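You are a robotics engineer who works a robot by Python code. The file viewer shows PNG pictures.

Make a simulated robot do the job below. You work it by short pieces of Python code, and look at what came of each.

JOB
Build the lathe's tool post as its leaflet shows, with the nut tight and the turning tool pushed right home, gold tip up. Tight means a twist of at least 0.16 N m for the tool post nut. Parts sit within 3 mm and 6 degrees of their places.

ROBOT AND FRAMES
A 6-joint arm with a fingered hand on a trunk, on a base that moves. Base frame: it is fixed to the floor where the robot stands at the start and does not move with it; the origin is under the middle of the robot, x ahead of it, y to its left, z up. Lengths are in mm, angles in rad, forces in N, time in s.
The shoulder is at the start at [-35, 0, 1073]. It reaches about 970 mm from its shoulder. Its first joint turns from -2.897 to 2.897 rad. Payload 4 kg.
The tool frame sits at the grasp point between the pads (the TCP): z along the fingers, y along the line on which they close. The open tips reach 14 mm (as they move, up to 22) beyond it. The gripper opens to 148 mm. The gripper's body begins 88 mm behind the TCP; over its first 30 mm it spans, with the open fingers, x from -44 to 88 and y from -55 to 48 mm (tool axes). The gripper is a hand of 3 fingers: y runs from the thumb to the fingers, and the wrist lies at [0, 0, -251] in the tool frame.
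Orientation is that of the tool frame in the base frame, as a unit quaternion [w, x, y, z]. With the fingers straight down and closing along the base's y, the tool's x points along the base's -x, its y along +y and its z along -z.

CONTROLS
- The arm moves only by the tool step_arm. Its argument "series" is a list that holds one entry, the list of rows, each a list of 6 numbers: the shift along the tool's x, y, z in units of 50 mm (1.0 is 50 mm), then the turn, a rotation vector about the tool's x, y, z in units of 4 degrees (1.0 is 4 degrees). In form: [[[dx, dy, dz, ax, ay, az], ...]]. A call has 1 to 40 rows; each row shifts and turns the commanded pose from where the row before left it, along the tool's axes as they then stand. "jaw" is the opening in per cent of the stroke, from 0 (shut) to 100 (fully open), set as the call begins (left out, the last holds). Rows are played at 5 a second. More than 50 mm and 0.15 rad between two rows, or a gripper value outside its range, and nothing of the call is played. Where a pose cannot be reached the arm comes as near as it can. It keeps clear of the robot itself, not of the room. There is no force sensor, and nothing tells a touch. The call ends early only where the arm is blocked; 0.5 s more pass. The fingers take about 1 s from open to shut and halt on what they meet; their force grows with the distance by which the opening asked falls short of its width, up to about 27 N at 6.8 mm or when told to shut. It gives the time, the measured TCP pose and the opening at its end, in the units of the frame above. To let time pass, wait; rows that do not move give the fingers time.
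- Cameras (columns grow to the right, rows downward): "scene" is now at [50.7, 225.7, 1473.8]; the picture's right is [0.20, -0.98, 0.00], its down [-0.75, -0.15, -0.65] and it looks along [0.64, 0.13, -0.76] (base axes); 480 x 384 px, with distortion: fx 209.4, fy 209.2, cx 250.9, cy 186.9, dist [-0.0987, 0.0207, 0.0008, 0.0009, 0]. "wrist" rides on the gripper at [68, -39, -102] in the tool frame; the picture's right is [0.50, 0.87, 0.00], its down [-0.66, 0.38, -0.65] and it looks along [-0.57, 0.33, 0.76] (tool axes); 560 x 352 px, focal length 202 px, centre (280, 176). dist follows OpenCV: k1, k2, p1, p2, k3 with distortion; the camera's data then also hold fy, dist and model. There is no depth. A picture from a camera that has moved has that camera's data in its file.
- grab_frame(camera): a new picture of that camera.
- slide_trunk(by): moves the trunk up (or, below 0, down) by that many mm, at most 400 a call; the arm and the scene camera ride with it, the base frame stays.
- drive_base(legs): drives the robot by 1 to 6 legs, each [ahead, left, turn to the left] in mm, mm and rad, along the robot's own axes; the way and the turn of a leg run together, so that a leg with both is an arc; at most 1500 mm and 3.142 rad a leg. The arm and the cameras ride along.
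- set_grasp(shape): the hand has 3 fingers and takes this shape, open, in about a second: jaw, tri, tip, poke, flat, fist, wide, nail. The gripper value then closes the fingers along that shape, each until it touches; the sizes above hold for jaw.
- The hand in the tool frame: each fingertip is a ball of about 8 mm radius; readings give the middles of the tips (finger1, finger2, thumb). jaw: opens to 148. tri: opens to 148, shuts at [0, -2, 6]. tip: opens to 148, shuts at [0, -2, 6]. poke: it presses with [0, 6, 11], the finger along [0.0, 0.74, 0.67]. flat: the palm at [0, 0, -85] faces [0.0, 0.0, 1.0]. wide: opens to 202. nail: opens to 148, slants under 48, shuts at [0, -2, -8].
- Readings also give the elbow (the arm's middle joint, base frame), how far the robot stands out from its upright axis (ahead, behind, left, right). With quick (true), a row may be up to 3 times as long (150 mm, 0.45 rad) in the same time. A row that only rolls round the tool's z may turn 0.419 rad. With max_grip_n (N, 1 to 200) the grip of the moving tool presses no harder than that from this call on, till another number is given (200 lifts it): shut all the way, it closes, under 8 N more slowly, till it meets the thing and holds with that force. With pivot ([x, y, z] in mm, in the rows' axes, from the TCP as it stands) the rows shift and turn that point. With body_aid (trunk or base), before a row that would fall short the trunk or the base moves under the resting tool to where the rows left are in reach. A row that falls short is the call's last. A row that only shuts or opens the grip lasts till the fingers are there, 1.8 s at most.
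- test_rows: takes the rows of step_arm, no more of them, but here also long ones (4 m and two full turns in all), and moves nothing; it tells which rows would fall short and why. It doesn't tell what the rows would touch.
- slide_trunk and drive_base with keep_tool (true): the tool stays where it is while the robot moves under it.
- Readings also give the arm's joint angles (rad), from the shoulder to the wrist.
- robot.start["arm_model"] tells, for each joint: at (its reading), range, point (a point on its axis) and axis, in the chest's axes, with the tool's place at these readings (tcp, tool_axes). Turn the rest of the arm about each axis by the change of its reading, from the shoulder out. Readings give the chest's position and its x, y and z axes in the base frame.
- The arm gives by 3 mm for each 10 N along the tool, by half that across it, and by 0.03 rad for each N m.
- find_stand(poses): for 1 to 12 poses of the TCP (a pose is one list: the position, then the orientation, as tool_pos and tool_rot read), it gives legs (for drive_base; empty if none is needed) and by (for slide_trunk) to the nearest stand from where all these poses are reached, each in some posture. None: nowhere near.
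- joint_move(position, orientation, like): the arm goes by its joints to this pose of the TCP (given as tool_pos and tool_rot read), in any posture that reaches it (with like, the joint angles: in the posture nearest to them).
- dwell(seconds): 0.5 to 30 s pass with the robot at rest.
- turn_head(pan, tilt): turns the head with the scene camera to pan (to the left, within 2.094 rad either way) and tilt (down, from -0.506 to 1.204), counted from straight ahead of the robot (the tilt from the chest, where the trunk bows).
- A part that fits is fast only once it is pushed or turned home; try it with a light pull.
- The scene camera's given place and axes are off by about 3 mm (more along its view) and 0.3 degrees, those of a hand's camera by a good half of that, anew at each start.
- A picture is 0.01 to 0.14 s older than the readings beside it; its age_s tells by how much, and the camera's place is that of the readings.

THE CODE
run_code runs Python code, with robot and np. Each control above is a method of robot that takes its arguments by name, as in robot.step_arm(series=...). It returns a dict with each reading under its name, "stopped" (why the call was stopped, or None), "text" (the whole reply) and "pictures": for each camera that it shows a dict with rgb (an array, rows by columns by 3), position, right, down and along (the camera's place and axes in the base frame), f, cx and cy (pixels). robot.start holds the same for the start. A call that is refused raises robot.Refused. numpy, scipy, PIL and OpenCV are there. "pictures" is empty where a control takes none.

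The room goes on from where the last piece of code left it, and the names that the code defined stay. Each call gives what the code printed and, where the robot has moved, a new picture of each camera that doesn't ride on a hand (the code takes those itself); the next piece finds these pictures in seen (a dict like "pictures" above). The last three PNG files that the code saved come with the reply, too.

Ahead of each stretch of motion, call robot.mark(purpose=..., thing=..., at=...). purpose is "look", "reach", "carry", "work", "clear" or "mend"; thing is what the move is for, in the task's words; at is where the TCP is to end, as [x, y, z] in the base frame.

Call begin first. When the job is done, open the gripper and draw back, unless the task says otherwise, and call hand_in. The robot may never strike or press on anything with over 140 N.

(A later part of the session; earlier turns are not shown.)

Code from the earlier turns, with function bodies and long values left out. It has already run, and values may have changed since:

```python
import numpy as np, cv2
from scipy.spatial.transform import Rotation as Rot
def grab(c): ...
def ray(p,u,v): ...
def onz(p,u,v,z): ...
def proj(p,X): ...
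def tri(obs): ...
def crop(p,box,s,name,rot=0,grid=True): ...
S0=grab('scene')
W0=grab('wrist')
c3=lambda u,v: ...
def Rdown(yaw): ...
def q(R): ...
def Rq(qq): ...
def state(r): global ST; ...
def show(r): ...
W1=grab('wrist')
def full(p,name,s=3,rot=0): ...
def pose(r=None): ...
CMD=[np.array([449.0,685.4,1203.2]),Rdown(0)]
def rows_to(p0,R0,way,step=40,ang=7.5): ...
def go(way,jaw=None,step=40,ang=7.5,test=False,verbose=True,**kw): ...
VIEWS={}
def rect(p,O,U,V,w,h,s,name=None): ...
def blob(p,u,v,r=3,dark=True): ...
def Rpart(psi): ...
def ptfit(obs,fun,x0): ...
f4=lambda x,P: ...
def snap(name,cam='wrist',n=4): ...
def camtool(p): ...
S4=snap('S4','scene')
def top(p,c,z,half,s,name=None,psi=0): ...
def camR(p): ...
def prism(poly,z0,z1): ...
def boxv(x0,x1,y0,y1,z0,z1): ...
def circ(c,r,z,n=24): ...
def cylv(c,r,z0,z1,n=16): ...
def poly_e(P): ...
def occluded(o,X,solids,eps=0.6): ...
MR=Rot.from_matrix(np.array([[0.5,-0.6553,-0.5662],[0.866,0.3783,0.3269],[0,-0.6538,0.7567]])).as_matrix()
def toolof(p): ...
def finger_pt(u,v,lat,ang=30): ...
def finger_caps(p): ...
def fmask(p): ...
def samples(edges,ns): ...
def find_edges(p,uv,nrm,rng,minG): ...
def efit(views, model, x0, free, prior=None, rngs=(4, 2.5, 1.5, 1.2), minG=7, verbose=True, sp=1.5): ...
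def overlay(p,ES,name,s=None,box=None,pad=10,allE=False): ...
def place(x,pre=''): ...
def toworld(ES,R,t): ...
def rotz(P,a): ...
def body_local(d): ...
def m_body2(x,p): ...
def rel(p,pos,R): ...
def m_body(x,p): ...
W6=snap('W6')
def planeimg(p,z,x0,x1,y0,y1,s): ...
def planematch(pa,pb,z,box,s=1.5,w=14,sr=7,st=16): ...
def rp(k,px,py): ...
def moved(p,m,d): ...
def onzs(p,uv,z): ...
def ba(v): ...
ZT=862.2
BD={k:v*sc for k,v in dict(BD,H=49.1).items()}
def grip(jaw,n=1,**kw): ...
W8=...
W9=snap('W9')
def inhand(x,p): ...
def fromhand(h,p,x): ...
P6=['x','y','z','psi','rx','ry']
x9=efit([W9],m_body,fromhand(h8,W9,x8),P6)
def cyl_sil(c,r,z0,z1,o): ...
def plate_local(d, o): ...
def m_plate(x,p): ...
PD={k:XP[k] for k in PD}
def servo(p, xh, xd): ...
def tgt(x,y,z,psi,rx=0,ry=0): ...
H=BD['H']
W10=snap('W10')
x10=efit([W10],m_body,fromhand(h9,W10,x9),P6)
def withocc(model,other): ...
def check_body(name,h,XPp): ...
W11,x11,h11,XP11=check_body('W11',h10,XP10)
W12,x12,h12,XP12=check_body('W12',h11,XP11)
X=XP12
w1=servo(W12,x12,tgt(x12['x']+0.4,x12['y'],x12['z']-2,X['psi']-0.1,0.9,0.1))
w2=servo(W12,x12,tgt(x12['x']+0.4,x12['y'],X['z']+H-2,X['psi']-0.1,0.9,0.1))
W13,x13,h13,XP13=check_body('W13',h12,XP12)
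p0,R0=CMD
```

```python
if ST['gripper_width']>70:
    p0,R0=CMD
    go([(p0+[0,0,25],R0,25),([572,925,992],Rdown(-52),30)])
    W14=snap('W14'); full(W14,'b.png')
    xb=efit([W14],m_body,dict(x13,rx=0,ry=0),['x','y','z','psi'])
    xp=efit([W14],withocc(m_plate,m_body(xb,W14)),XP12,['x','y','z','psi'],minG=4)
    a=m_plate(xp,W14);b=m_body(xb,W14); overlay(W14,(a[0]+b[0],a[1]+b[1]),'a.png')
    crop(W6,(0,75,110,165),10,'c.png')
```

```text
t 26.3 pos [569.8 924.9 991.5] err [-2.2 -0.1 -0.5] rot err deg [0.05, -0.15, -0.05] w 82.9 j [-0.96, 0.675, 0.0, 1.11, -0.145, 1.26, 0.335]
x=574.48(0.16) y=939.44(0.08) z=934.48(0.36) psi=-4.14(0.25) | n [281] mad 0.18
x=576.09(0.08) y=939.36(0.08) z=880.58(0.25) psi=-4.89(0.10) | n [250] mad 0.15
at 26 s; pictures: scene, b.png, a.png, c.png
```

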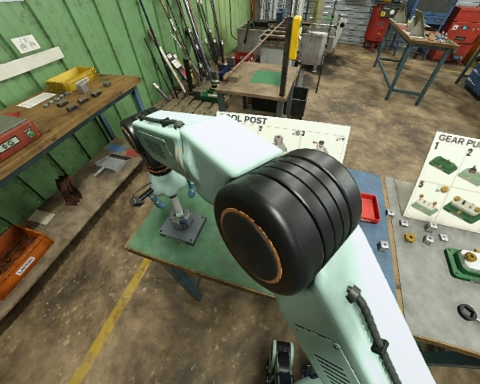

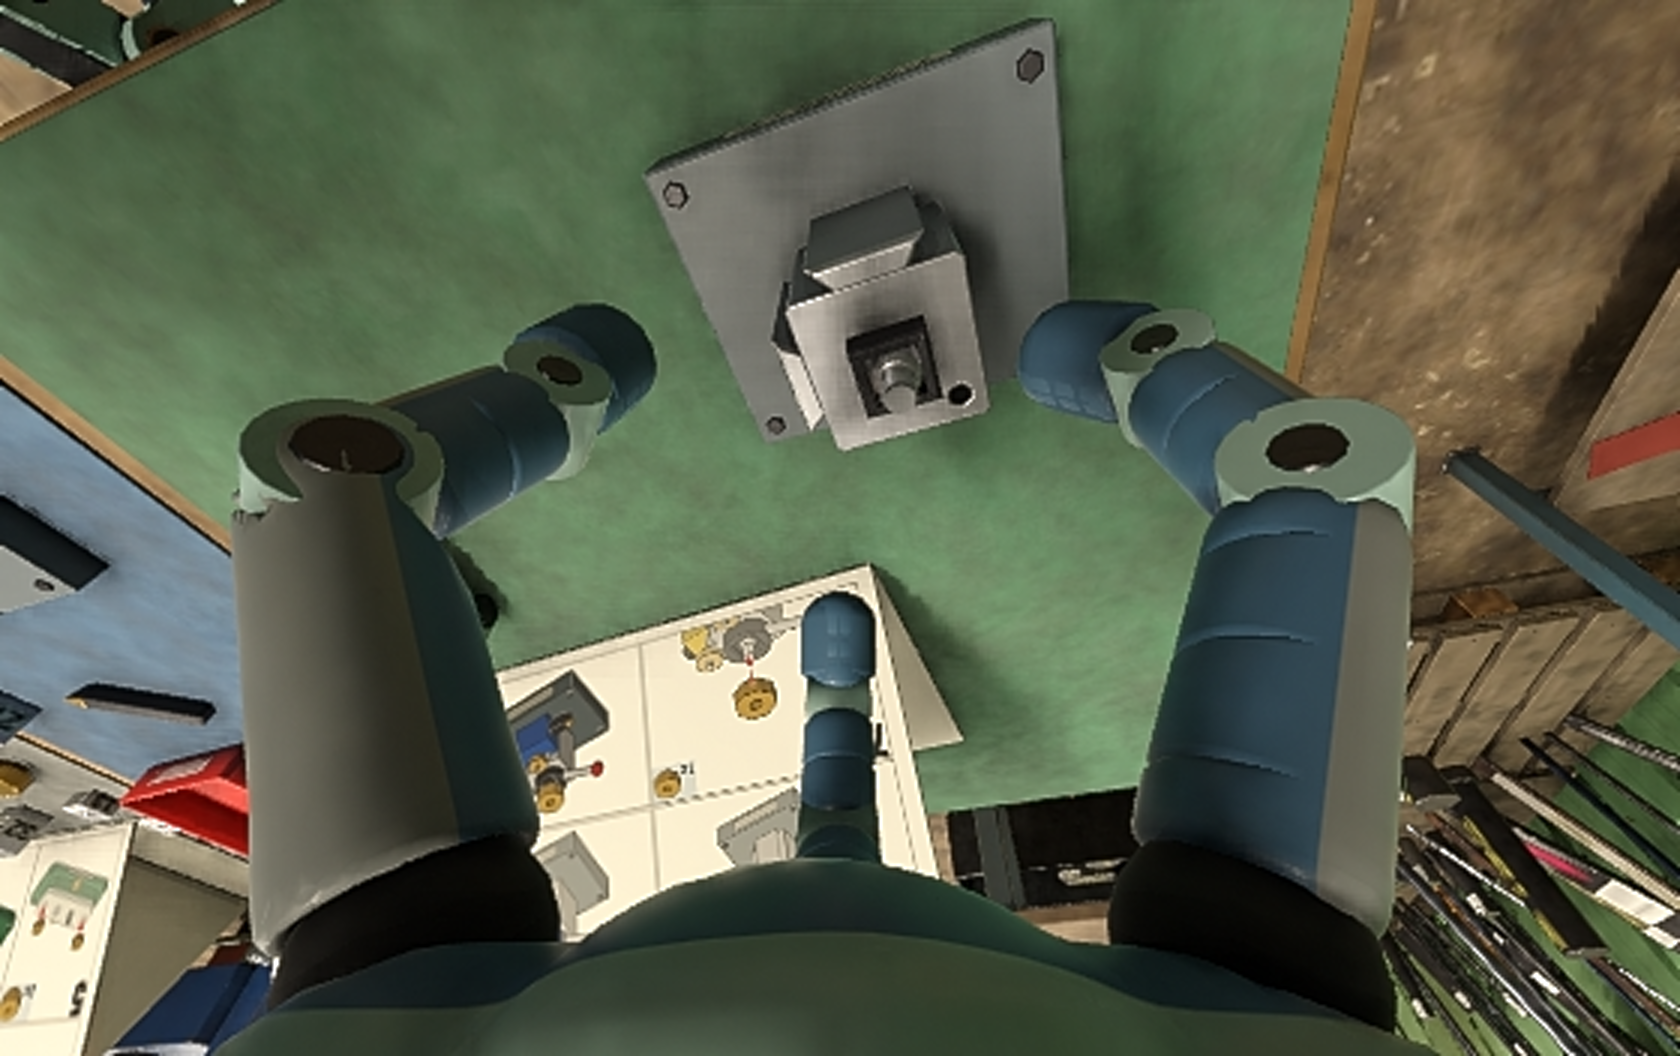

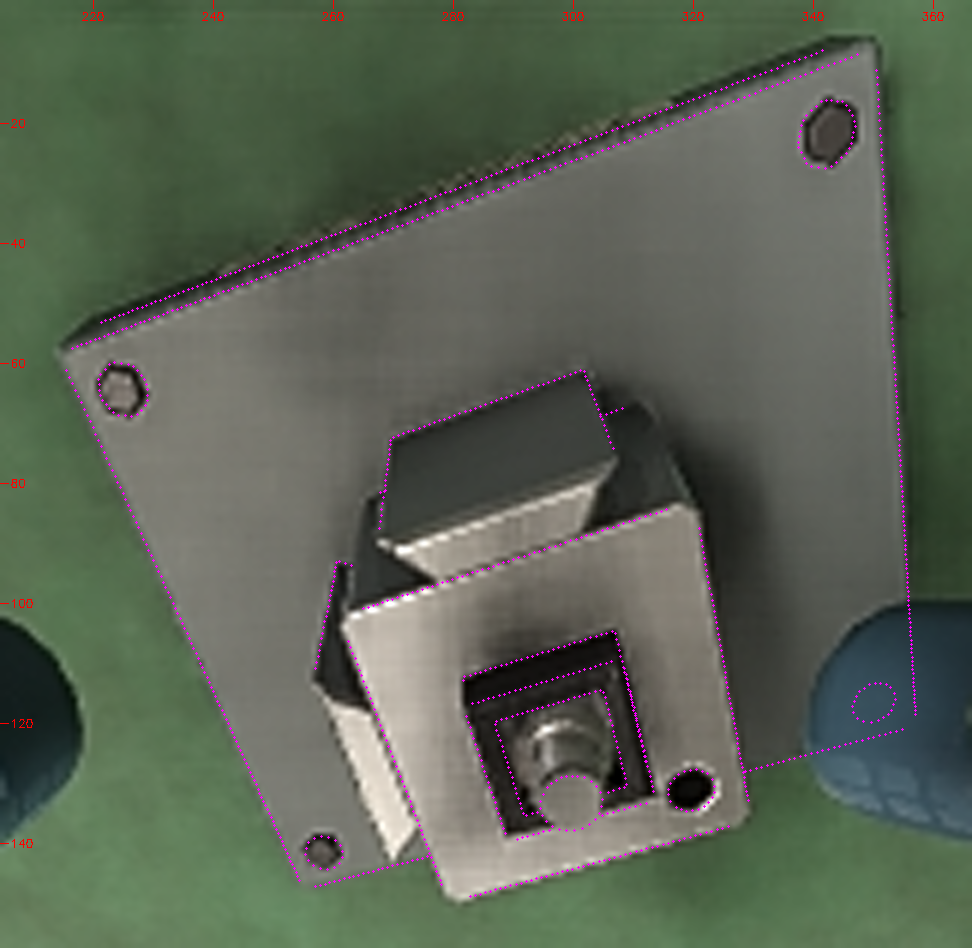

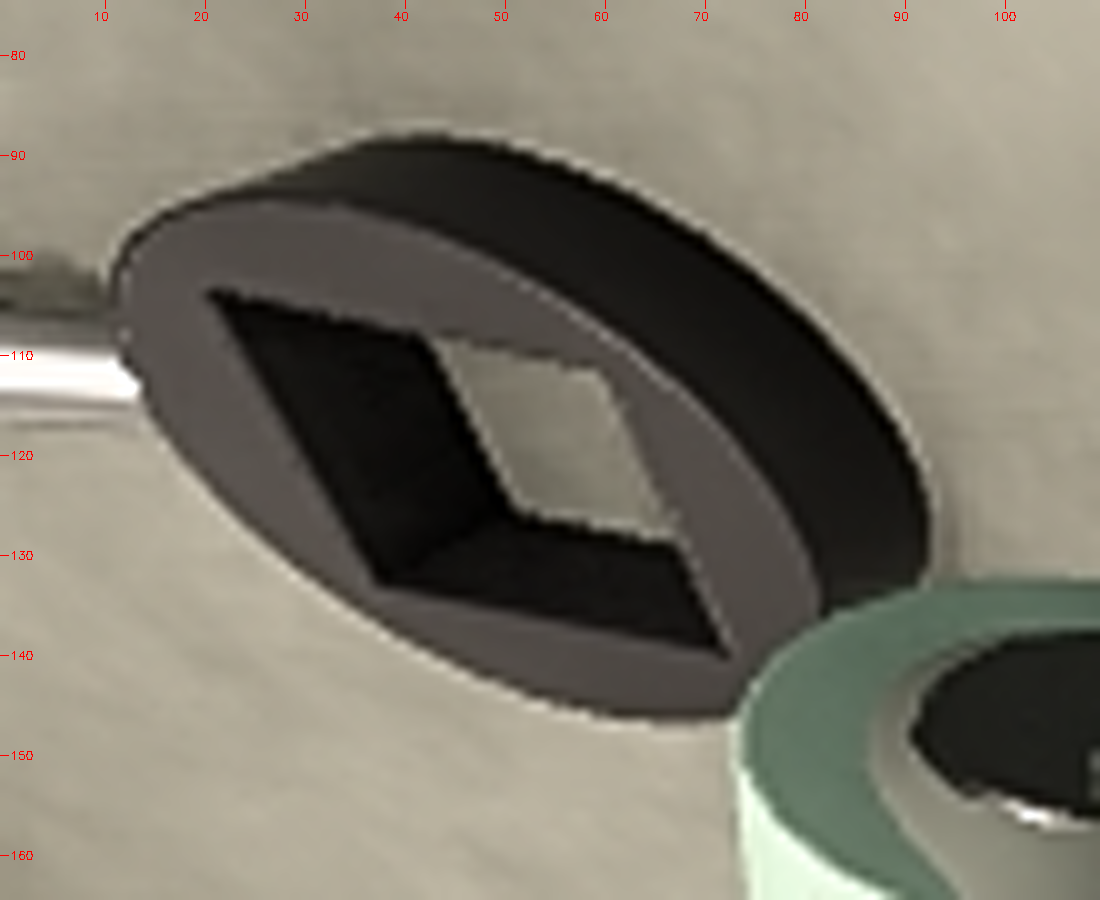

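```python
import time
for k,p in VIEWS.items(): p['name']=k
def camcorr(x,p):
    n=p['name']; d=np.array([x.get(n+s,0) for s in('dx','dy','dz')]); r=np.array([x.get(n+s,0) for s in('ax','ay','az')])
    m=np.array([x.get('m'+s,0) for s in('dx','dy','dz')]); mr=np.array([x.get('m'+s,0) for s in('ax','ay','az')])
    if 'dist' in p: return d,Rot.from_rotvec(np.radians(r)).as_matrix()
    Rt=camR(p)@MR.T
    return d+Rt@m,Rot.from_rotvec(np.radians(r+Rt@mr)).as_matrix()
def withcam(model):
    def f(x,p):
        d,R=camcorr(x,p); o=np.array(p['position'],float)
        return toworld(model(x,p),R.T,o-R.T@(o+d))
    return f
def campars(views,sp=0.7,sr=0.12,mount=True):
    pr={}
    for p in views:
        k=4 if 'dist' in p else 1
        for s in('dx','dy','dz'): pr[p['name']+s]=(0,sp*k)
        for s in('ax','ay','az'): pr[p['name']+s]=(0,sr*(2.5 if k>1 else 1))
    if mount:
        for s in('dx','dy','dz'): pr['m'+s]=(0,1.3)
        for s in('ax','ay','az'): pr['m'+s]=(0,0.1)
    return pr
def plate_local(d,o):
    A,B,sy,T,ch=d['A'],d['B'],d['sy'],d['T'],d['ch']; y0,y1=-B-sy,B-sy
    S=[boxv(-A,A,y0,y1,-T,-ch),cylv((0,0),d['sr'],0,d['sh']),cylv((0,0),d['tr'],d['sh'],d['th'])]
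    E=[]
    for a,b,n in [([-A+3,y0],[A-3,y0],[0,-1]),([-A+3,y1],[A-3,y1],[0,1]),([A,y0+3],[A,y1-3],[1,0]),([-A,y0+3],[-A,y1-3],[-1,0])]:
        a=np.array(a+[0.]);b=np.array(b+[0.]);n=np.array(n+[0.]); ez=np.array([0,0,1.])
        facing=(o-a)@n>0
        if facing: E+=[(a-n*ch*0.5-ez*ch*0.5,b-n*ch*0.5-ez*ch*0.5),(a-ez*T,b-ez*T)]
        else: E+=[(a-ez*ch,b-ez*ch),(a-ez*T,b-ez*T)]
    for sx in(-1,1):
        for yy in (y0+d['si'],y1-d['si']): E+=poly_e(circ((sx*(A-d['si']),yy),d['scr'],d['scz'],8))
    E+=poly_e(circ((0,0),d['sr'],0,16))+cyl_sil((0,0),d['sr'],0,d['sh']-2,o)+poly_e(circ((0,0),d['tr']-0.3,d['th'],12))
    return E,S
HELD={'W9':x9,'W10':x10,'W11':x11,'W12':x12}
def m_joint(x,p):
    E,S=m_plate(x,p)
    if p['name'] in HELD: S=S+m_body(HELD[p['name']],p)[1]
    elif p['name'] in('W13','W14'):
        b=m_body(dict(x,x=x['x']+x['bx'],y=x['y']+x['by'],z=x['z']+x['H']+x['gap'],psi=x['bpsi']),p); E=E+b[0];S=S+b[1]
    return E,S
vs=[W1,W9,W10,W11,W12,W13,W14]; pr=campars(vs); 
x0=dict(BD,**dict(PD,ch=0.8,A=61.2,B=51.0),x=574,y=939.3,z=883,psi=-4.82,bx=0,by=0,gap=0,bpsi=-4.15,**{k:0 for k in pr})
pr.update(bx=(0,0.4),by=(0,0.4),gap=(0,3),H=(50.2,0.4),ch=(0.8,0.4))
t=time.time()
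XJ=efit(vs,withcam(m_joint),x0,['x','y','z','psi','bpsi','A','B','sy','T','si','scr','sr','th','tr','a','b','bh','bi','D','w1','ph']+list(pr),prior=pr,rngs=(3,1.8,1.2),minG=4,sp=2.5)
print(time.time()-t)
for p in vs[1:]:
    d,R=camcorr(XJ,p); print(p['name'],'cam-cmd',toolof(p)[0]-p['cmd'][0],'fitted-cmd',toolof(p)[0]+d-p['cmd'][0],'reading-cmd',p['tp']-p['cmd'][0])
overlay(W14,withcam(m_joint)(XJ,W14),'a.png');overlay(W13,withcam(m_joint)(XJ,W13),'b.png')
```

```text
code16:89: RuntimeWarning: invalid value encountered in sqrt
  sd=np.sqrt(np.diag(np.linalg.pinv(s.jac.T@s.jac)))*0.35*1.7
x=573.40(2.55) y=939.63(2.73) z=884.30(3.45) psi=-4.43(0.28) bpsi=-4.11(0.38) A=59.31(0.62) B=48.74(0.55) sy=6.17(0.62) T=20.22(1.29) si=-57287465.69(nan) scr=20326030.74(0.00) sr=6.93(0.41) th=72.67(1.18) tr=4.30(0.26) a=22.97(0.31) b=10.47(0.16) bh=7.84(0.23) bi=6.43(0.19) D=6.63(0.30) w1=15.55(0.27) ph=15.46(0.26) W1dx=0.15(1.40) W1dy=0.11(1.40) W1dz=0.35(1.72) W1ax=0.08(0.27) W1ay=-0.10(0.31) W1az=0.07(0.27) W9dx=1.48(1.31) W9dy=-1.57(2.38) W9dz=-0.94(1.29) W9ax=0.57(0.50) W9ay=0.00(0.20) W9az=0.55(0.26) W10dx=-1.42(1.78) W10dy=-0.42(1.17) W10dz=-0.19(0.97) W10ax=-0.02(0.22) W10ay=-0.26(0.45) W10az=-0.02(0.19) W11dx=-0.14(1.05) W11dy=0.32(1.12) W11dz=0.26(1.01) W11ax=0.05(0.26) W11ay=0.12(0.33) W11az=-0.10(0.21) W12dx=-5.39(1.32) W12dy=-0.20(1.01) W12dz=-0.77(1.27) W12ax=-0.03(0.23) W12ay=-1.93(0.42) W12az=0.21(0.21) W13dx=0.18(0.94) W13dy=1.76(1.15) W13dz=1.86(1.26) W13ax=-0.45(0.27) W13ay=-0.05(0.20) W13az=-0.35(0.22) W14dx=-0.05(0.95) W14dy=0.16(1.00) W14dz=0.16(0.93) W14ax=0.04(0.19) W14ay=0.35(0.25) W14az=-0.08(0.20) mdx=-0.48(2.80) mdy=-0.34(2.42) mdz=0.05(2.58) max=-0.08(0.22) may=-0.02(0.17) maz=0.03(0.21) bx=-1.62(0.86) by=-0.21(0.25) gap=3.63(1.48) H=50.23(0.80) ch=-3.91(0.38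) | n [88, 183, 150, 145, 127, 291, 322] mad 0.15
152.3481149673462
W9 cam-cmd [-1.5  0.3  1.8] fitted-cmd [ 0.  -1.8  0.8] reading-cmd [-0.8  0.8  0.8]
W10 cam-cmd [-0.1  0.7 -0.8] fitted-cmd [-1.5 -0.3 -1. ] reading-cmd [-0.8  1.1  0.9]
W11 cam-cmd [-0.6 -0.2  0.9] fitted-cmd [-0.7 -0.5  1.1] reading-cmd [-1.4  0.7  0.3]
W12 cam-cmd [-0.9  0.6  2. ] fitted-cmd [-6.3 -0.2  1.2] reading-cmd [-2.1  1.6  1.4]
W13 cam-cmd [-2.   0.6  4.5] fitted-cmd [-1.8  1.8  6.3] reading-cmd [-1.6  2.2  4.6]
W14 cam-cmd [-0.7 -0.5 -0.9] fitted-cmd [-0.8 -1.  -0.8] reading-cmd [-2.2 -0.1 -0.5]
at 26 s; pictures: a.png, b.png
```

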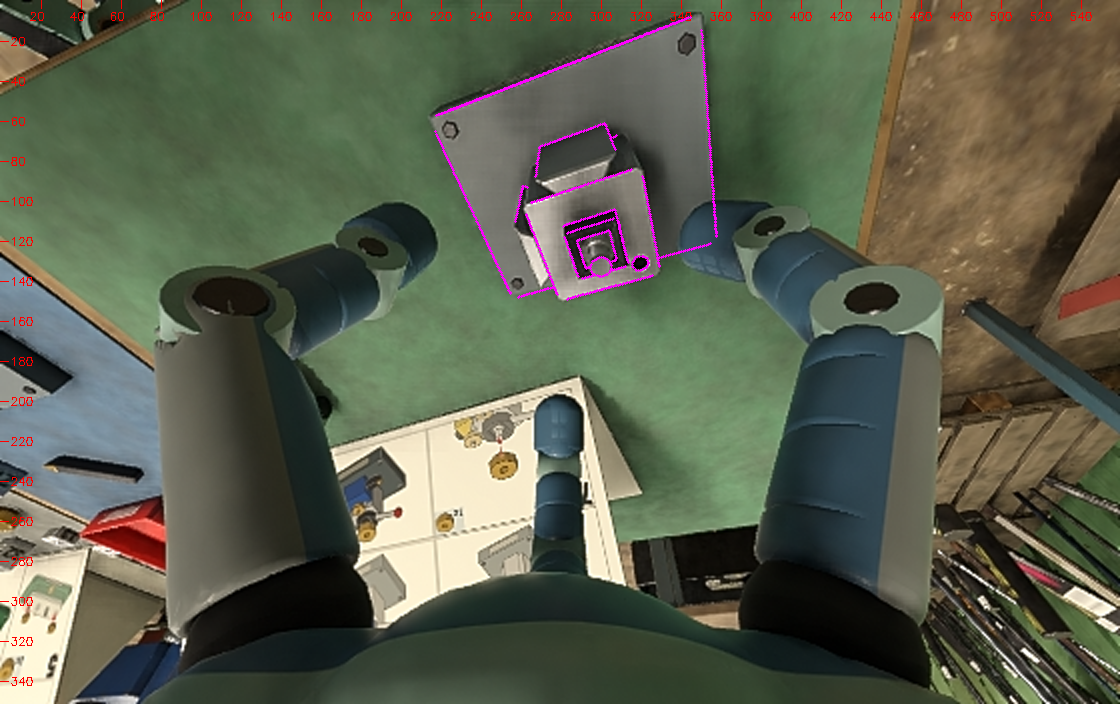

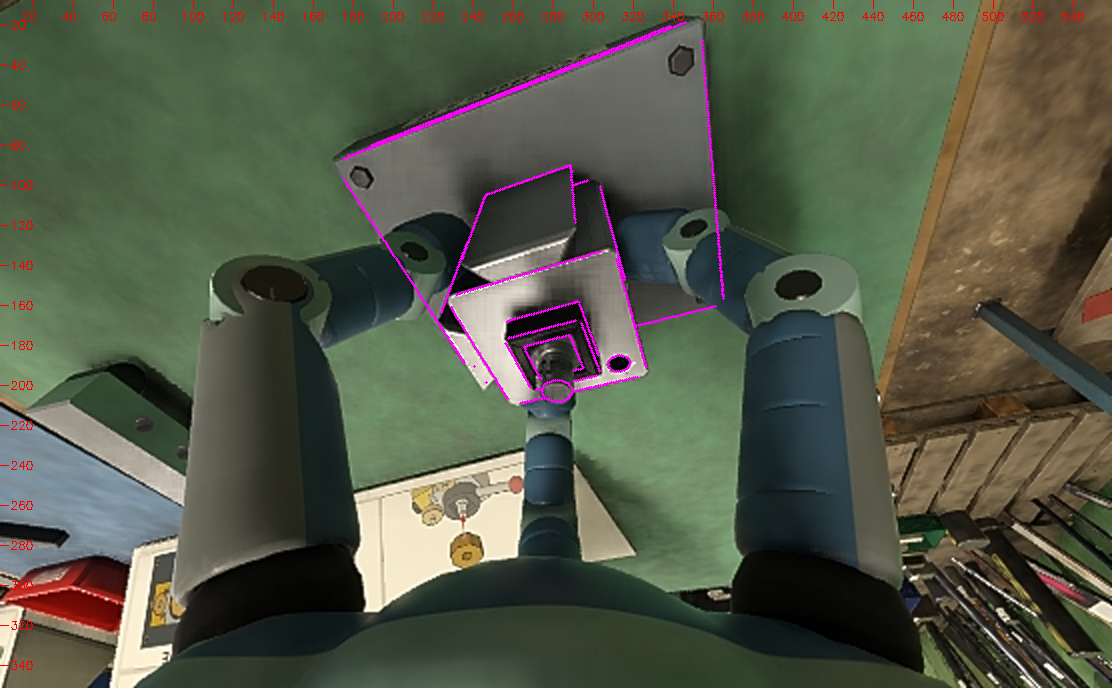

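```python
def samples(E,ns):
    E=np.asarray(E,float); ns=np.asarray(ns); idx=np.repeat(np.arange(len(ns)),ns)
    s=(np.arange(len(idx))-np.repeat(np.cumsum(ns)-ns,ns)+.5)/ns[idx]
    d=E[:,1]-E[:,0]; return E[idx,0]+d[idx]*s[:,None],(d/np.linalg.norm(d,axis=1)[:,None])[idx]
def toworld(ES,R,t): return list(np.asarray(ES[0],float)@R.T+t),[V@R.T+t for V in ES[1]]
def efit(views,model,x0,free,prior=None,rngs=(4,2.5,1.5,1.2),minG=7,verbose=True,sp=1.5,its=3,hide=True):
    x=dict(x0); prior=prior or {}; free=list(dict.fromkeys(free)); allv=[p['name'] for p in views]
    for k in free: x.setdefault(k,0.)
    owner={k:next((n for n in allv if k[:-2]==n),None) for k in free}
    for rng in rngs:
        data=[]
        for p in views:
            E,S=model(x,p); E=np.asarray(E,float); uvE=proj(p,E.reshape(-1,3)).reshape(-1,2,2)
            ns=np.clip((np.linalg.norm(uvE[:,1]-uvE[:,0],axis=1)/sp).astype(int),1,400)
            P,T=samples(E,ns); uv=proj(p,P); t=proj(p,P+T*0.05)-uv; t/=np.linalg.norm(t,axis=1)[:,None]; n=np.stack([-t[:,1],t[:,0]],1)
            h,w=p['rgb'].shape[:2]
            ok=(uv[:,0]>2)&(uv[:,0]<w-3)&(uv[:,1]>2)&(uv[:,1]<h-3)&~occluded(np.array(p['position'],float),P,S)
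            ui=np.clip(np.round(uv).astype(int),0,[w-1,h-1]); ok&=fmask(p)[ui[:,1],ui[:,0]]==0
            d,ok2,G=find_edges(p,uv,n,rng,minG); ok&=ok2
            data.append((p,ns,ok,(uv+d[:,None]*n)[ok],n[ok],np.clip(G[ok]/25,0,1)))
        def rv(y,D):
            p,ns,ok,tg,n,w=D; return ((proj(p,samples(model(y,p)[0],ns)[0][ok])-tg)*n).sum(1)
        R0=[rv(x,D) for D in data]; Js=[]
        for D,r in zip(data,R0):
            J=np.zeros((len(r),len(free)))
            for i,k in enumerate(free):
                if owner[k] in (None,D[0]['name']): J[:,i]=(rv(dict(x,**{k:x[k]+0.01}),D)-r)/0.01
            Js.append(J)
        J=np.vstack(Js); r0=np.concatenate(R0); w0=np.concatenate([D[5] for D in data])/0.6**2
        pm=np.array([prior[k][0]-x[k] if k in prior else 0 for k in free]); pw=np.array([1/prior[k][1]**2 if k in prior else 1/8.**2 for k in free])
        dv=np.zeros(len(free))
        for it in range(25):
            r=r0+J@dv; w=w0/np.sqrt(1+(r/0.35)**2) if rng>2 else w0/(1+(r/0.4)**2)
            Hh=J.T@(J*w[:,None])+np.diag(pw); dv=np.linalg.solve(Hh,-J.T@(w*r0)+pw*pm)
        for k,d in zip(free,dv): x[k]=float(x[k]+d)
    sd=np.sqrt(np.diag(np.linalg.inv(Hh)))
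    if verbose: print(' '.join(f'{k}={x[k]:.2f}({e:.2f})' for k,e in zip(free,sd) if not(hide and owner[k])),'| n',[int(d[2].sum()) for d in data],'mad %.2f'%np.median(np.abs(r)))
    return x
t=time.time()
x0.update(A=60.6,B=50.5,z=883.5,si=7.3)
XJ=efit(vs,withcam(m_joint),x0,['x','y','z','psi','bpsi','A','B','sy','T','si','scr','sr','th','tr','a','b','bh','bi','D','w1','ph']+list(pr),prior=pr,rngs=(4,3,2.2,1.5,1.2,1.2),minG=4,sp=2)
print(time.time()-t)
for p in vs[1:]:
    d,R=camcorr(XJ,p); print(p['name'],'cam-cmd',toolof(p)[0]-p['cmd'][0],'fitted-cmd',toolof(p)[0]+d-p['cmd'][0],'reading-cmd',p['tp']-p['cmd'][0],np.degrees(Rot.from_matrix(R).as_rotvec()).round(2).tolist())
overlay(W14,withcam(m_joint)(XJ,W14),'a.png');overlay(W13,withcam(m_joint)(XJ,W13),'b.png')
```

```text
x=573.55(1.06) y=939.20(1.10) z=882.72(1.52) psi=-4.38(0.11) bpsi=-4.07(0.19) A=61.14(0.25) B=50.68(0.22) sy=6.19(0.26) T=0.21(0.13) si=7.13(0.07) scr=4.11(0.06) sr=6.79(0.21) th=72.21(0.57) tr=4.98(0.17) a=23.66(0.13) b=10.81(0.07) bh=7.95(0.16) bi=6.69(0.12) D=6.90(0.15) w1=15.76(0.14) ph=15.74(0.14) mdx=0.27(1.12) mdy=-0.36(1.04) mdz=0.03(1.28) max=-0.02(0.07) may=-0.11(0.08) maz=0.04(0.09) bx=-0.10(0.29) by=-0.22(0.13) gap=1.94(0.62) H=50.10(0.34) ch=0.06(0.07) | n [190, 325, 286, 277, 271, 493, 560] mad 0.19
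8.581026792526245
W9 cam-cmd [-1.5  0.3  1.8] fitted-cmd [-0.9  0.3  0.9] reading-cmd [-0.8  0.8  0.8] [-0.11, -0.19, 0.19]
W10 cam-cmd [-0.1  0.7 -0.8] fitted-cmd [-0.8  0.4 -0.1] reading-cmd [-0.8  1.1  0.9] [-0.11, -0.09, 0.02]
W11 cam-cmd [-0.6 -0.2  0.9] fitted-cmd [-1.2 -0.   0.8] reading-cmd [-1.4  0.7  0.3] [-0.03, -0.08, -0.08]
W12 cam-cmd [-0.9  0.6  2. ] fitted-cmd [-1.5  0.5  1.1] reading-cmd [-2.1  1.6  1.4] [-0.04, -0.07, -0.2]
W13 cam-cmd [-2.   0.6  4.5] fitted-cmd [-2.2  1.2  5. ] reading-cmd [-1.6  2.2  4.6] [-0.13, -0.24, -0.23]
W14 cam-cmd [-0.7 -0.5 -0.9] fitted-cmd [-2.  -0.8 -0.2] reading-cmd [-2.2 -0.1 -0.5] [-0.06, -0.01, -0.01]
at 26 s; pictures: a.png, b.png
```

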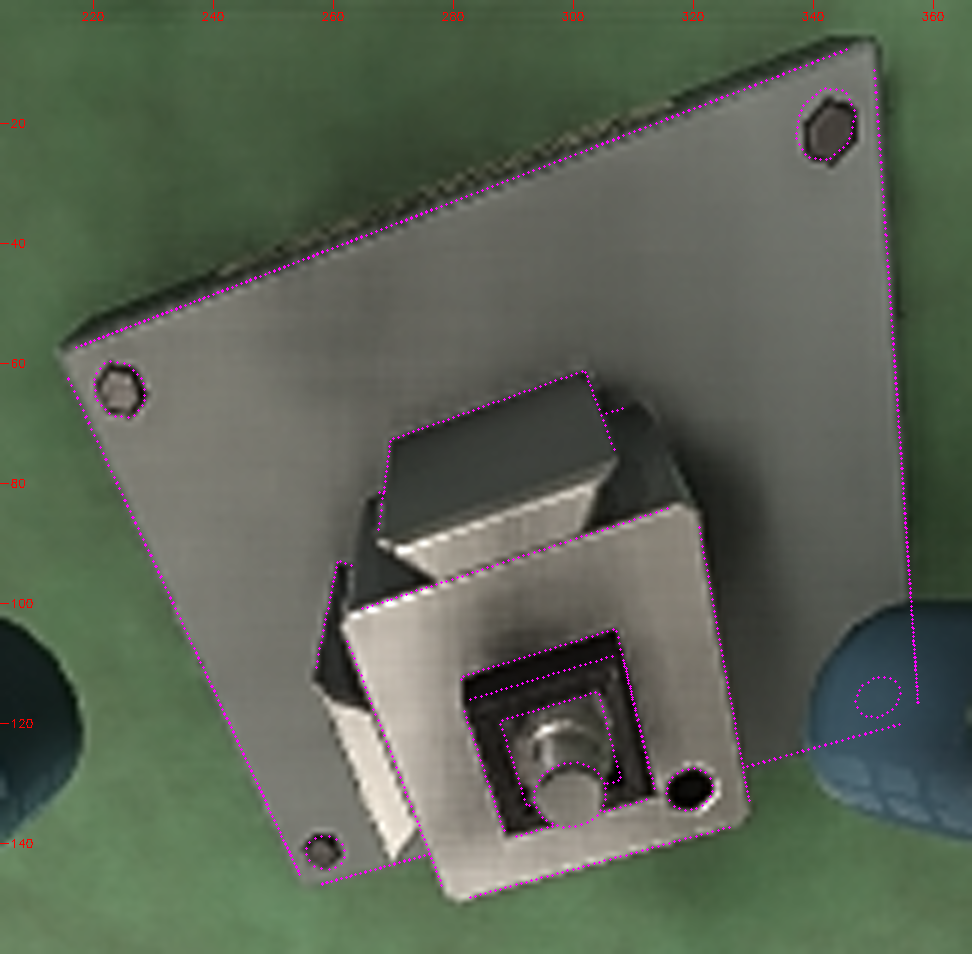

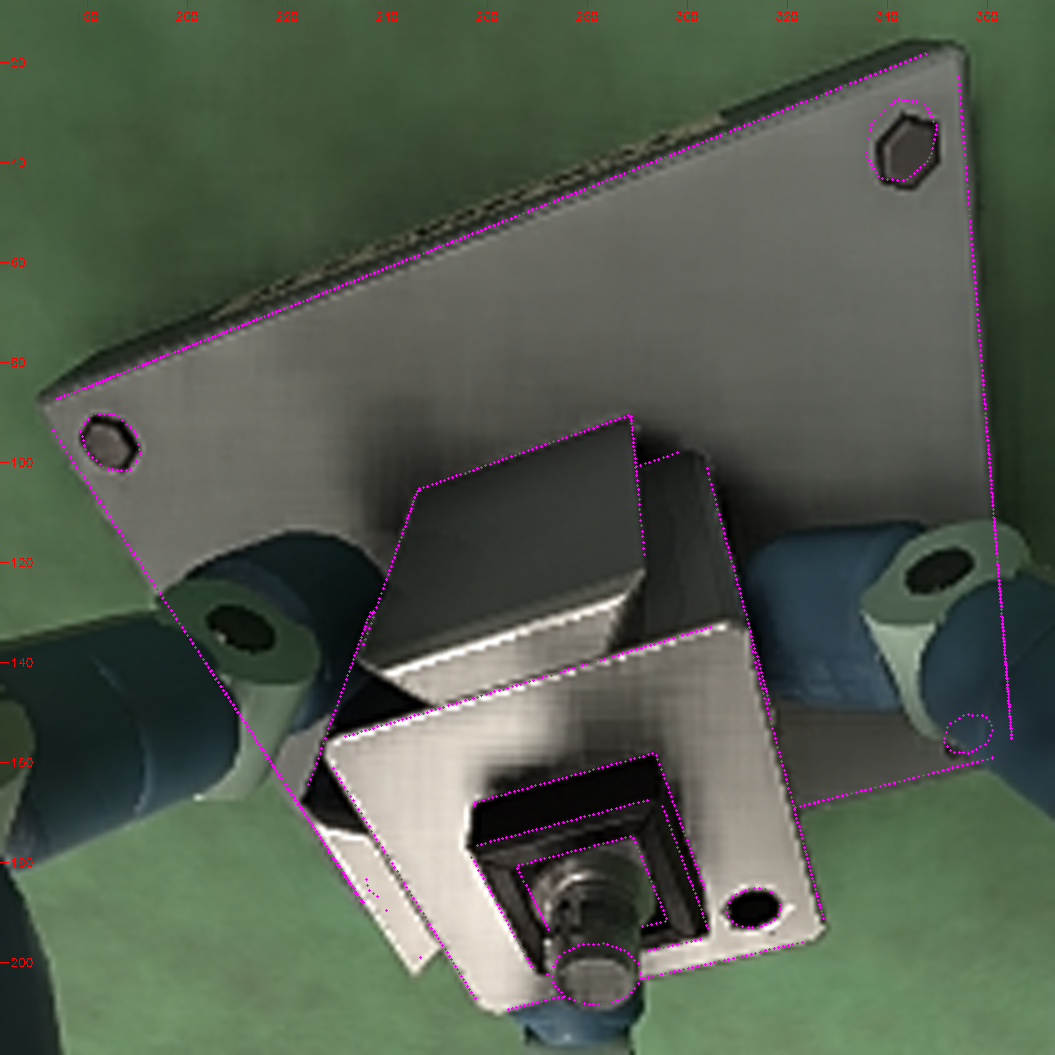

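```python
def sph_sil(c,r,o,n=16):
    c=np.array(c,float); d=(c-o)/np.linalg.norm(c-o); a=np.cross(d,[0,0,1.]);a/=np.linalg.norm(a); b=np.cross(d,a)
    t=np.arange(n+1)*2*np.pi/n; return poly_e(c+r*(np.cos(t)[:,None]*a+np.sin(t)[:,None]*b))
def lever_local(d,o):
    # origin: middle of the ring's top face
    R,T,h=d['Rr'],d['Tr'],d['hs']
    E=poly_e(circ((0,0),R,0,32))[:14]+poly_e(circ((0,0),R,0,32))[18:]+poly_e(circ((0,0),R,-T,32))+cyl_sil((0,0),R,-T,0,o)
    sq=[(h,-h),(h,h),(-h,h),(-h,-h),(h,-h)]
    E+=poly_e([(a,b,0) for a,b in sq])+poly_e([(a,b,-T) for a,b in sq])
    S=[]
    for k in range(4):
        a=np.radians(np.linspace(-45,45,7)); S.append(rotz(prism([(h,h),(h,-h)]+[(R*np.cos(t),R*np.sin(t)) for t in a],-T,0),90*k))
    B=np.array([-d['L'],0,d['bz']]); E+=sph_sil(B,d['br'],o)
    A=np.array([-R-2,0,d['rz']]); ax=(B-A)/np.linalg.norm(B-A); n=np.cross(ax,A-o); n/=np.linalg.norm(n)
    E+=[(A+s*d['rr']*n+ax*3,B-ax*(d['br']+2)+s*d['rr']*n) for s in(1,-1)]
    S.append(np.array([P+[0,a*d['rr']*.7,b*d['rr']*.7] for P in(A,B-ax*d['br']) for a in(-1,1) for b in(-1,1)]))
    return E,S
def m_lever(x,p):
    R,t=place(x); return toworld(lever_local(x,R.T@(np.array(p['position'])-t)),R,t)
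ball,e=tri([(S0,329.2,229),(W0,*proj(W0,[427,43,875])[0])]); 
cs=[onz(W6,u,v,ZT+12) for u,v in [(20.3,103.3),(59.6,111.8),(72.5,140.3),(37,133)]]; print(np.array(cs),np.mean(cs,0))
d=cs[1]-cs[0]; print(np.degrees(np.arctan2(d[1],d[0])),[np.linalg.norm(cs[i]-cs[i-1]) for i in range(4)],[onz(S0,329.2,229,z) for z in (870,880,890)])
LD=dict(Rr=19.5,Tr=12,hs=11.3,L=64,bz=8,br=7.5,rz=-4,rr=3.8)
c=np.mean(cs,0); XL=dict(LD,x=c[0],y=c[1],z=ZT+12,psi=np.degrees(np.arctan2(d[1],d[0]))+90)
pr=campars([W6,W8,W0,S0,S4],mount=False)
XL=efit([W6,W8,W0,S0,S4],withcam(m_lever),XL,['x','y','z','psi','Rr','Tr','hs','L','bz']+list(pr),prior=pr,rngs=(4,3,2,1.5,1.2))
overlay(W6,withcam(m_lever)(XL,W6),'a.png');overlay(S0,withcam(m_lever)(XL,S0),'b.png')
```

```text
[[447.3  94.7 874.2]
 [460.8 112.7 874.2]
 [479.   98.8 874.2]
 [465.2  80.9 874.2]] [463.1  96.8 874.2]
53.103460777047694 [np.float64(22.605048037426478), np.float64(22.495966162611044), np.float64(22.86293157508185), np.float64(22.62061078689252)] [array([428.9,  41.5, 870. ]), array([422.7,  44.6, 880. ]), array([416.4,  47.6, 890. ])]
x=462.84(0.57) y=96.62(1.26) z=873.10(1.08) psi=143.02(0.31) Rr=20.00(0.14) Tr=11.66(0.11) hs=11.33(0.09) L=65.32(0.97) bz=10.52(1.69) | n [269, 250, 50, 57, 67] mad 0.08
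at 26 s; pictures: a.png, b.png
```

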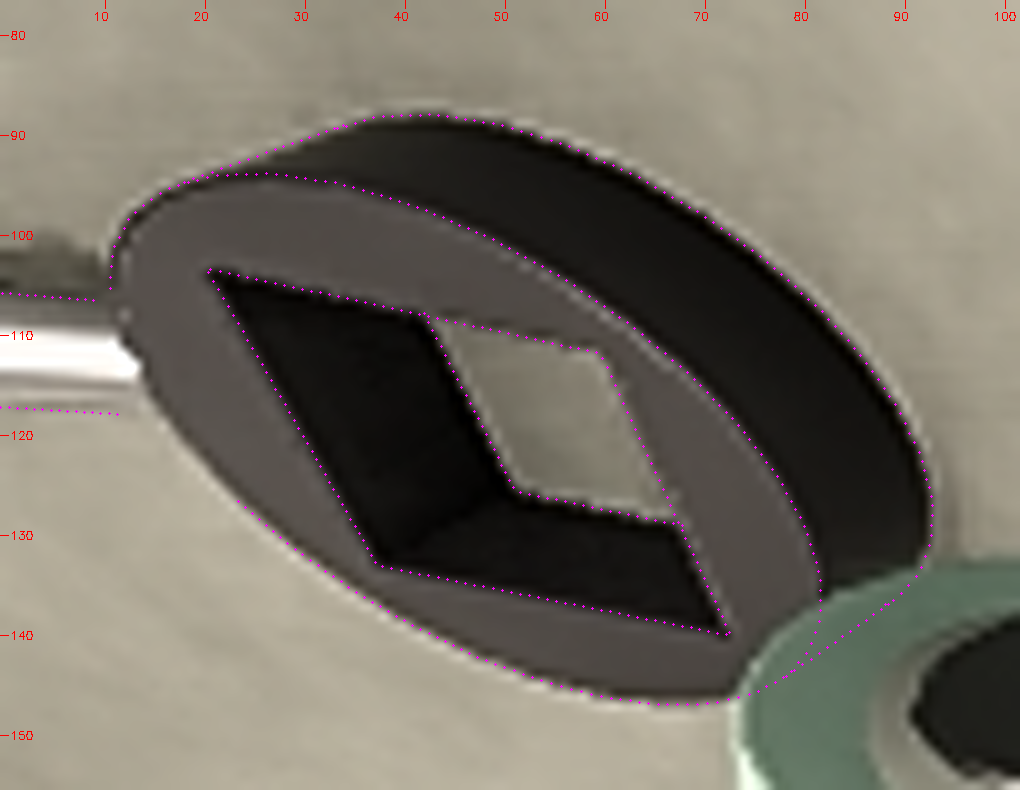

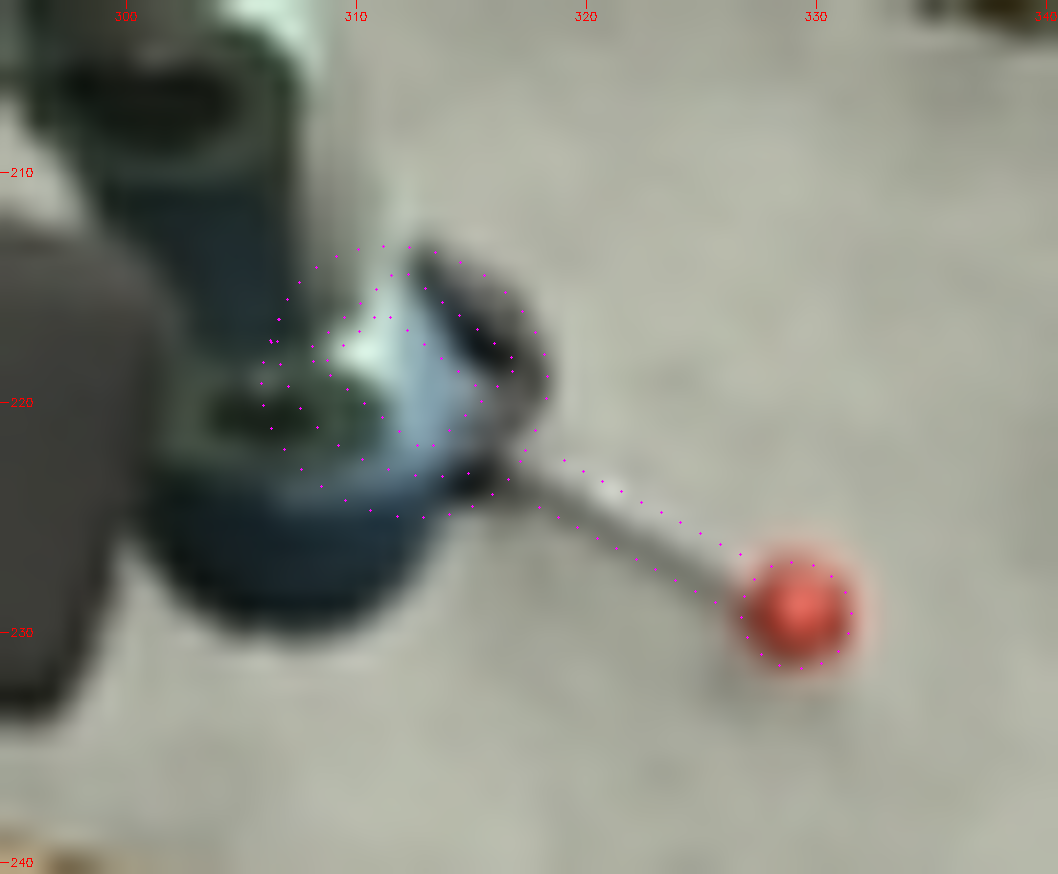

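```python
LD={k:XL[k] for k in LD}
_snap=snap
def snap(name,cam='wrist',n=4):
    p=_snap(name,cam,n); p['name']=name; return p
Rg=Rdown(XL['psi']-90-150)
robot.mark(purpose='reach',thing='lever',at=[463,97,876])
go([([500,300,990],Rdown(-86),45),([464,97,940],Rg,40)],jaw=44)
W15=snap('W15')
xl=efit([W15],m_lever,XL,['x','y','z','psi'],rngs=(6,4,2.5,1.5,1.2))
overlay(W15,m_lever(xl,W15),'a.png'); full(W15,'b.png')
```

```text
t 31.0 pos [462.4  96.8 941.4] err [-1.6 -0.2  1.4] rot err deg [0.01, 0.16, 0.08] w 64.2 j [0.915, 0.234, 0.0, 2.026, 0.185, 0.789, -0.918]
x=462.02(0.13) y=96.88(0.22) z=873.46(0.55) psi=141.77(0.26) | n [163] mad 0.16
at 31 s; pictures: scene, a.png, b.png
```

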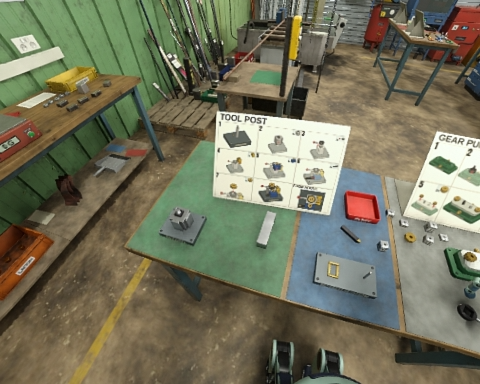

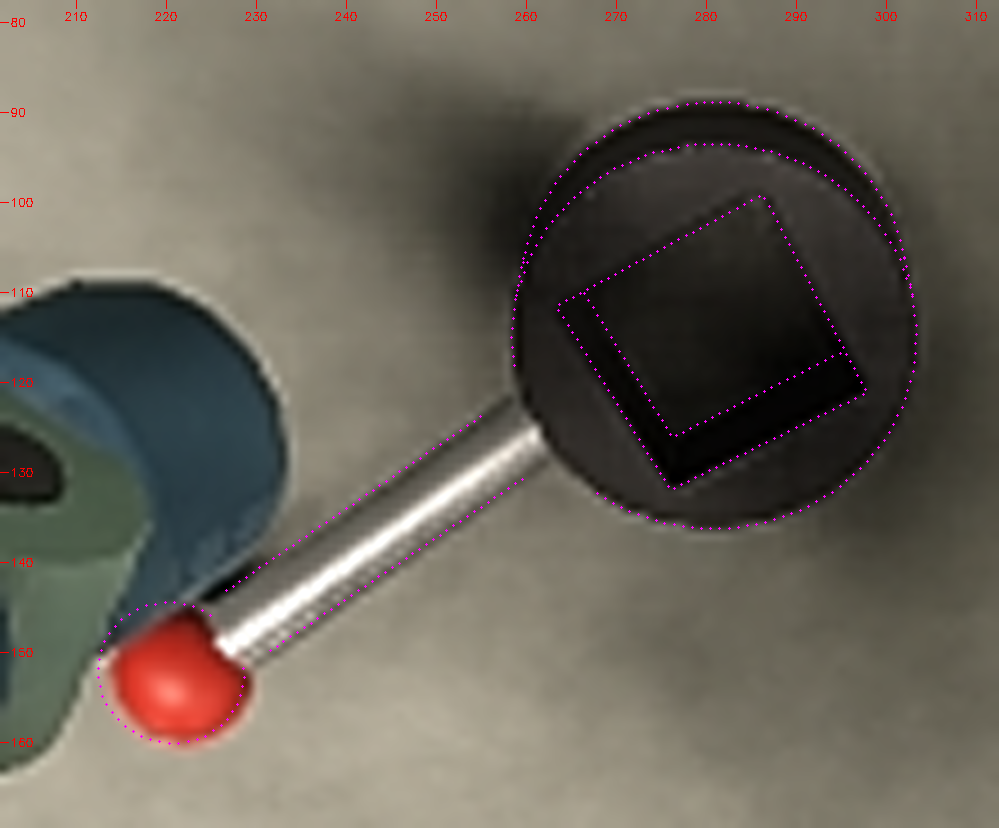

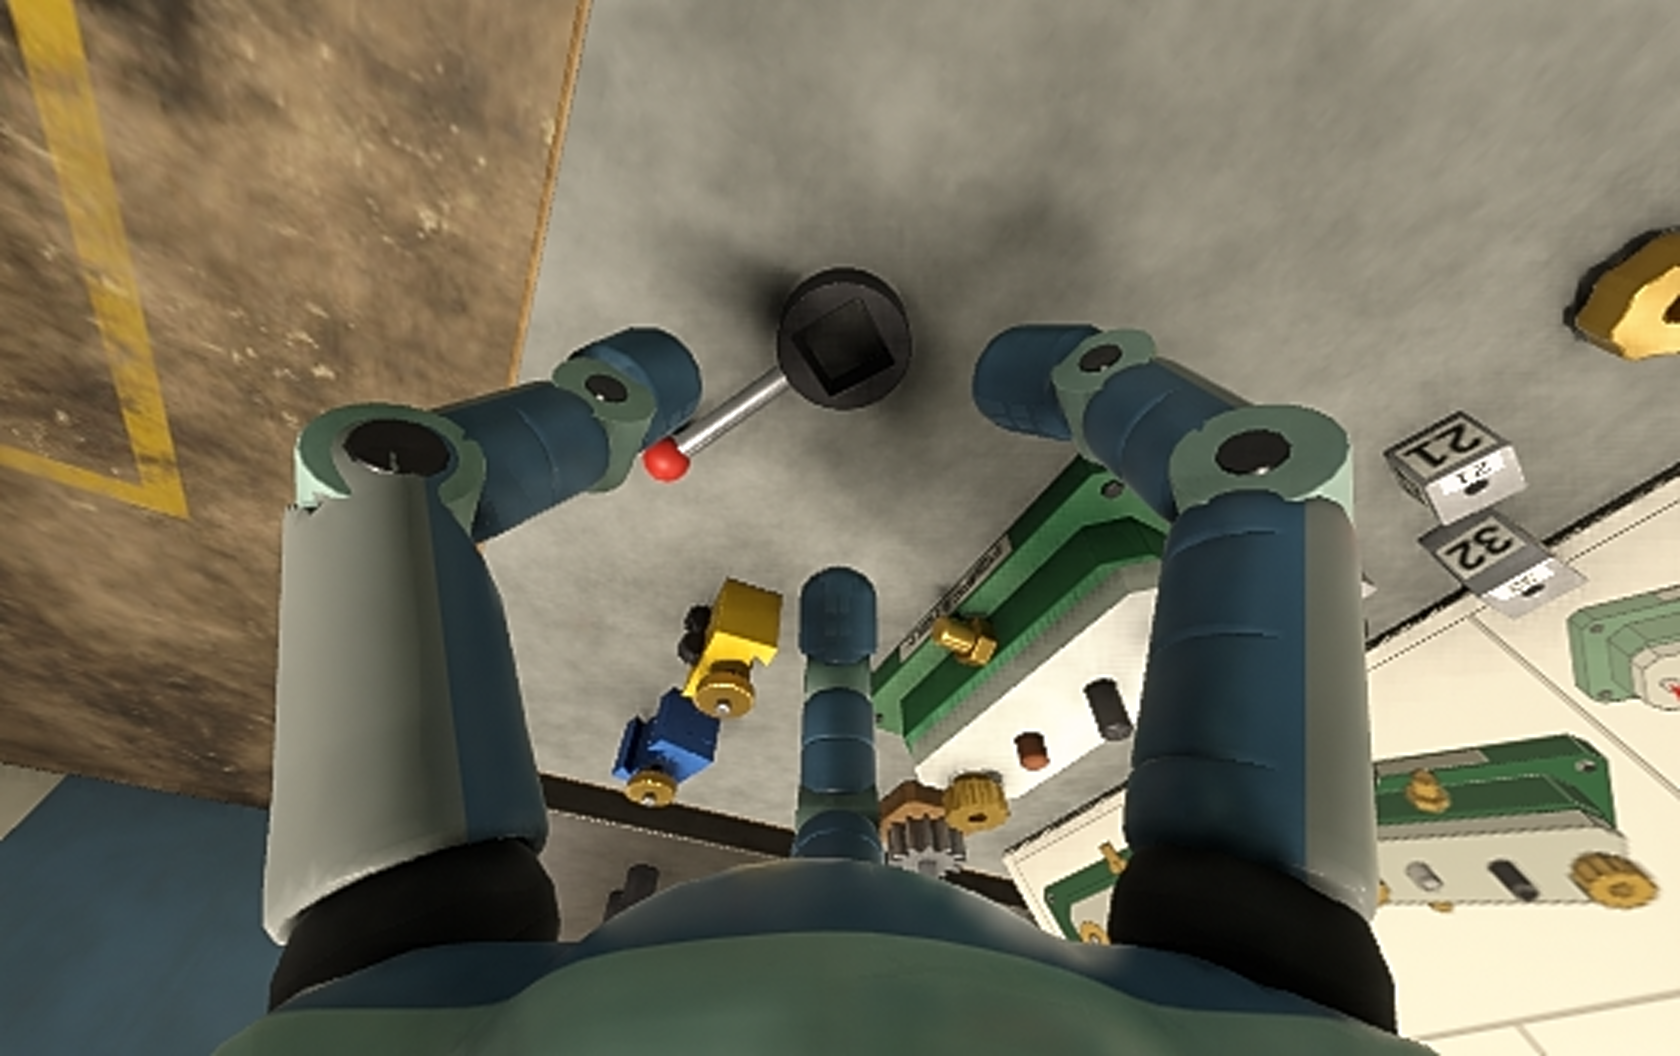

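```python
pr=campars([W6,W8,W15],mount=False)
XL=efit([W6,W8,W15],withcam(m_lever),XL,['x','y','z','psi','Rr','Tr','hs','L','bz','br','rz','rr']+list(pr),prior=pr,rngs=(3,2,1.5,1.2),minG=3)
LD={k:XL[k] for k in LD}
xl=efit([W15],m_lever,dict(xl,**LD),['x','y','z','psi'],minG=3)
g=np.array([xl['x'],xl['y'],xl['z']-LD['Tr']+14.6]); Rg=Rdown(xl['psi']-90-150)
go([(*rel(W15,g+[0,0,14],Rg),26),(*rel(W15,g,Rg),7)])
W16=snap('W16'); x16=efit([W16],m_lever,xl,['x','y','z','psi'],minG=3,rngs=(6,4,2.5,1.5,1.2)); print(inhand(x16,W16)[1],ST['fingertips'])
overlay(W16,m_lever(x16,W16),'a.png',box=(160,80,400,240))
```

```text
x=462.64(0.49) y=96.41(1.24) z=873.09(1.22) psi=142.96(0.31) Rr=20.04(0.16) Tr=11.68(0.11) hs=11.35(0.10) L=65.50(0.88) bz=8.84(1.19) br=7.28(0.33) rz=-3.87(0.29) rr=1.33(0.08) | n [275, 255, 216] mad 0.08
x=462.03(0.10) y=96.77(0.18) z=873.31(0.40) psi=143.12(0.17) | n [219] mad 0.17
t 32.1 pos [462.3  97.8 877.7] err [-2.3  0.   3.7] rot err deg [-0.07, -0.2, -0.08] w 64.5 j [0.897, 0.354, 0.0, 2.075, 0.239, 0.616, -0.965]
x=462.39(0.07) y=96.93(0.13) z=874.44(0.19) psi=143.10(0.10) | n [308] mad 0.17
[ 0.4 -0.1  4.7] [[34.9, 20.6, 5.9], [-34.9, 20.2, 6.0], [0.3, -40.3, 6.2]]
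at 32 s; pictures: scene, a.png
```

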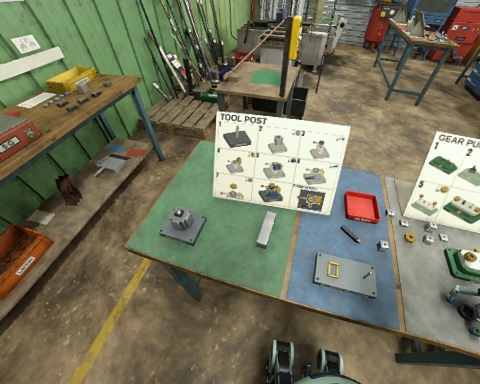

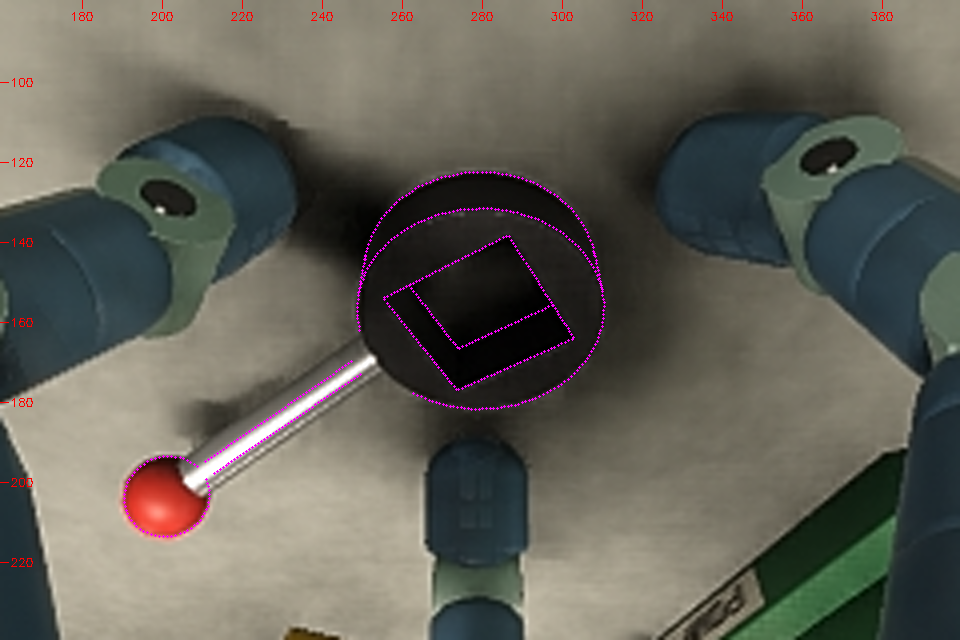

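```python
LD['rr']=3.7
p0,R0=CMD
go([(p0+[0,0,1.9],R0)],jaw=18,max_grip_n=16)
print(ST['fingertips'])
W17=snap('W17'); x17=efit([W17],m_lever,dict(x16,rr=3.7,rx=0,ry=0),P6,minG=3); h17=inhand(x17,W17); print(h17[1])
overlay(W17,m_lever(x17,W17),'a.png',box=(160,80,400,240))
```

```text
t 32.8 pos [462.6  98.2 878.6] err [-2.   0.4  2.7] rot err deg [0.02, 0.04, -0.08] w 34.0 j [0.897, 0.353, 0.0, 2.073, 0.236, 0.621, -0.962]
[[23.2, 12.8, 6.0], [-23.0, 13.0, 6.5], [0.3, -25.8, 6.4]]
x=461.61(0.14) y=96.57(0.22) z=874.06(0.40) psi=142.74(0.23) rx=0.22(0.46) ry=0.52(0.47) | n [204] mad 0.18
[ 0.3 -0.1  5.2]
at 33 s; pictures: scene, a.png
```

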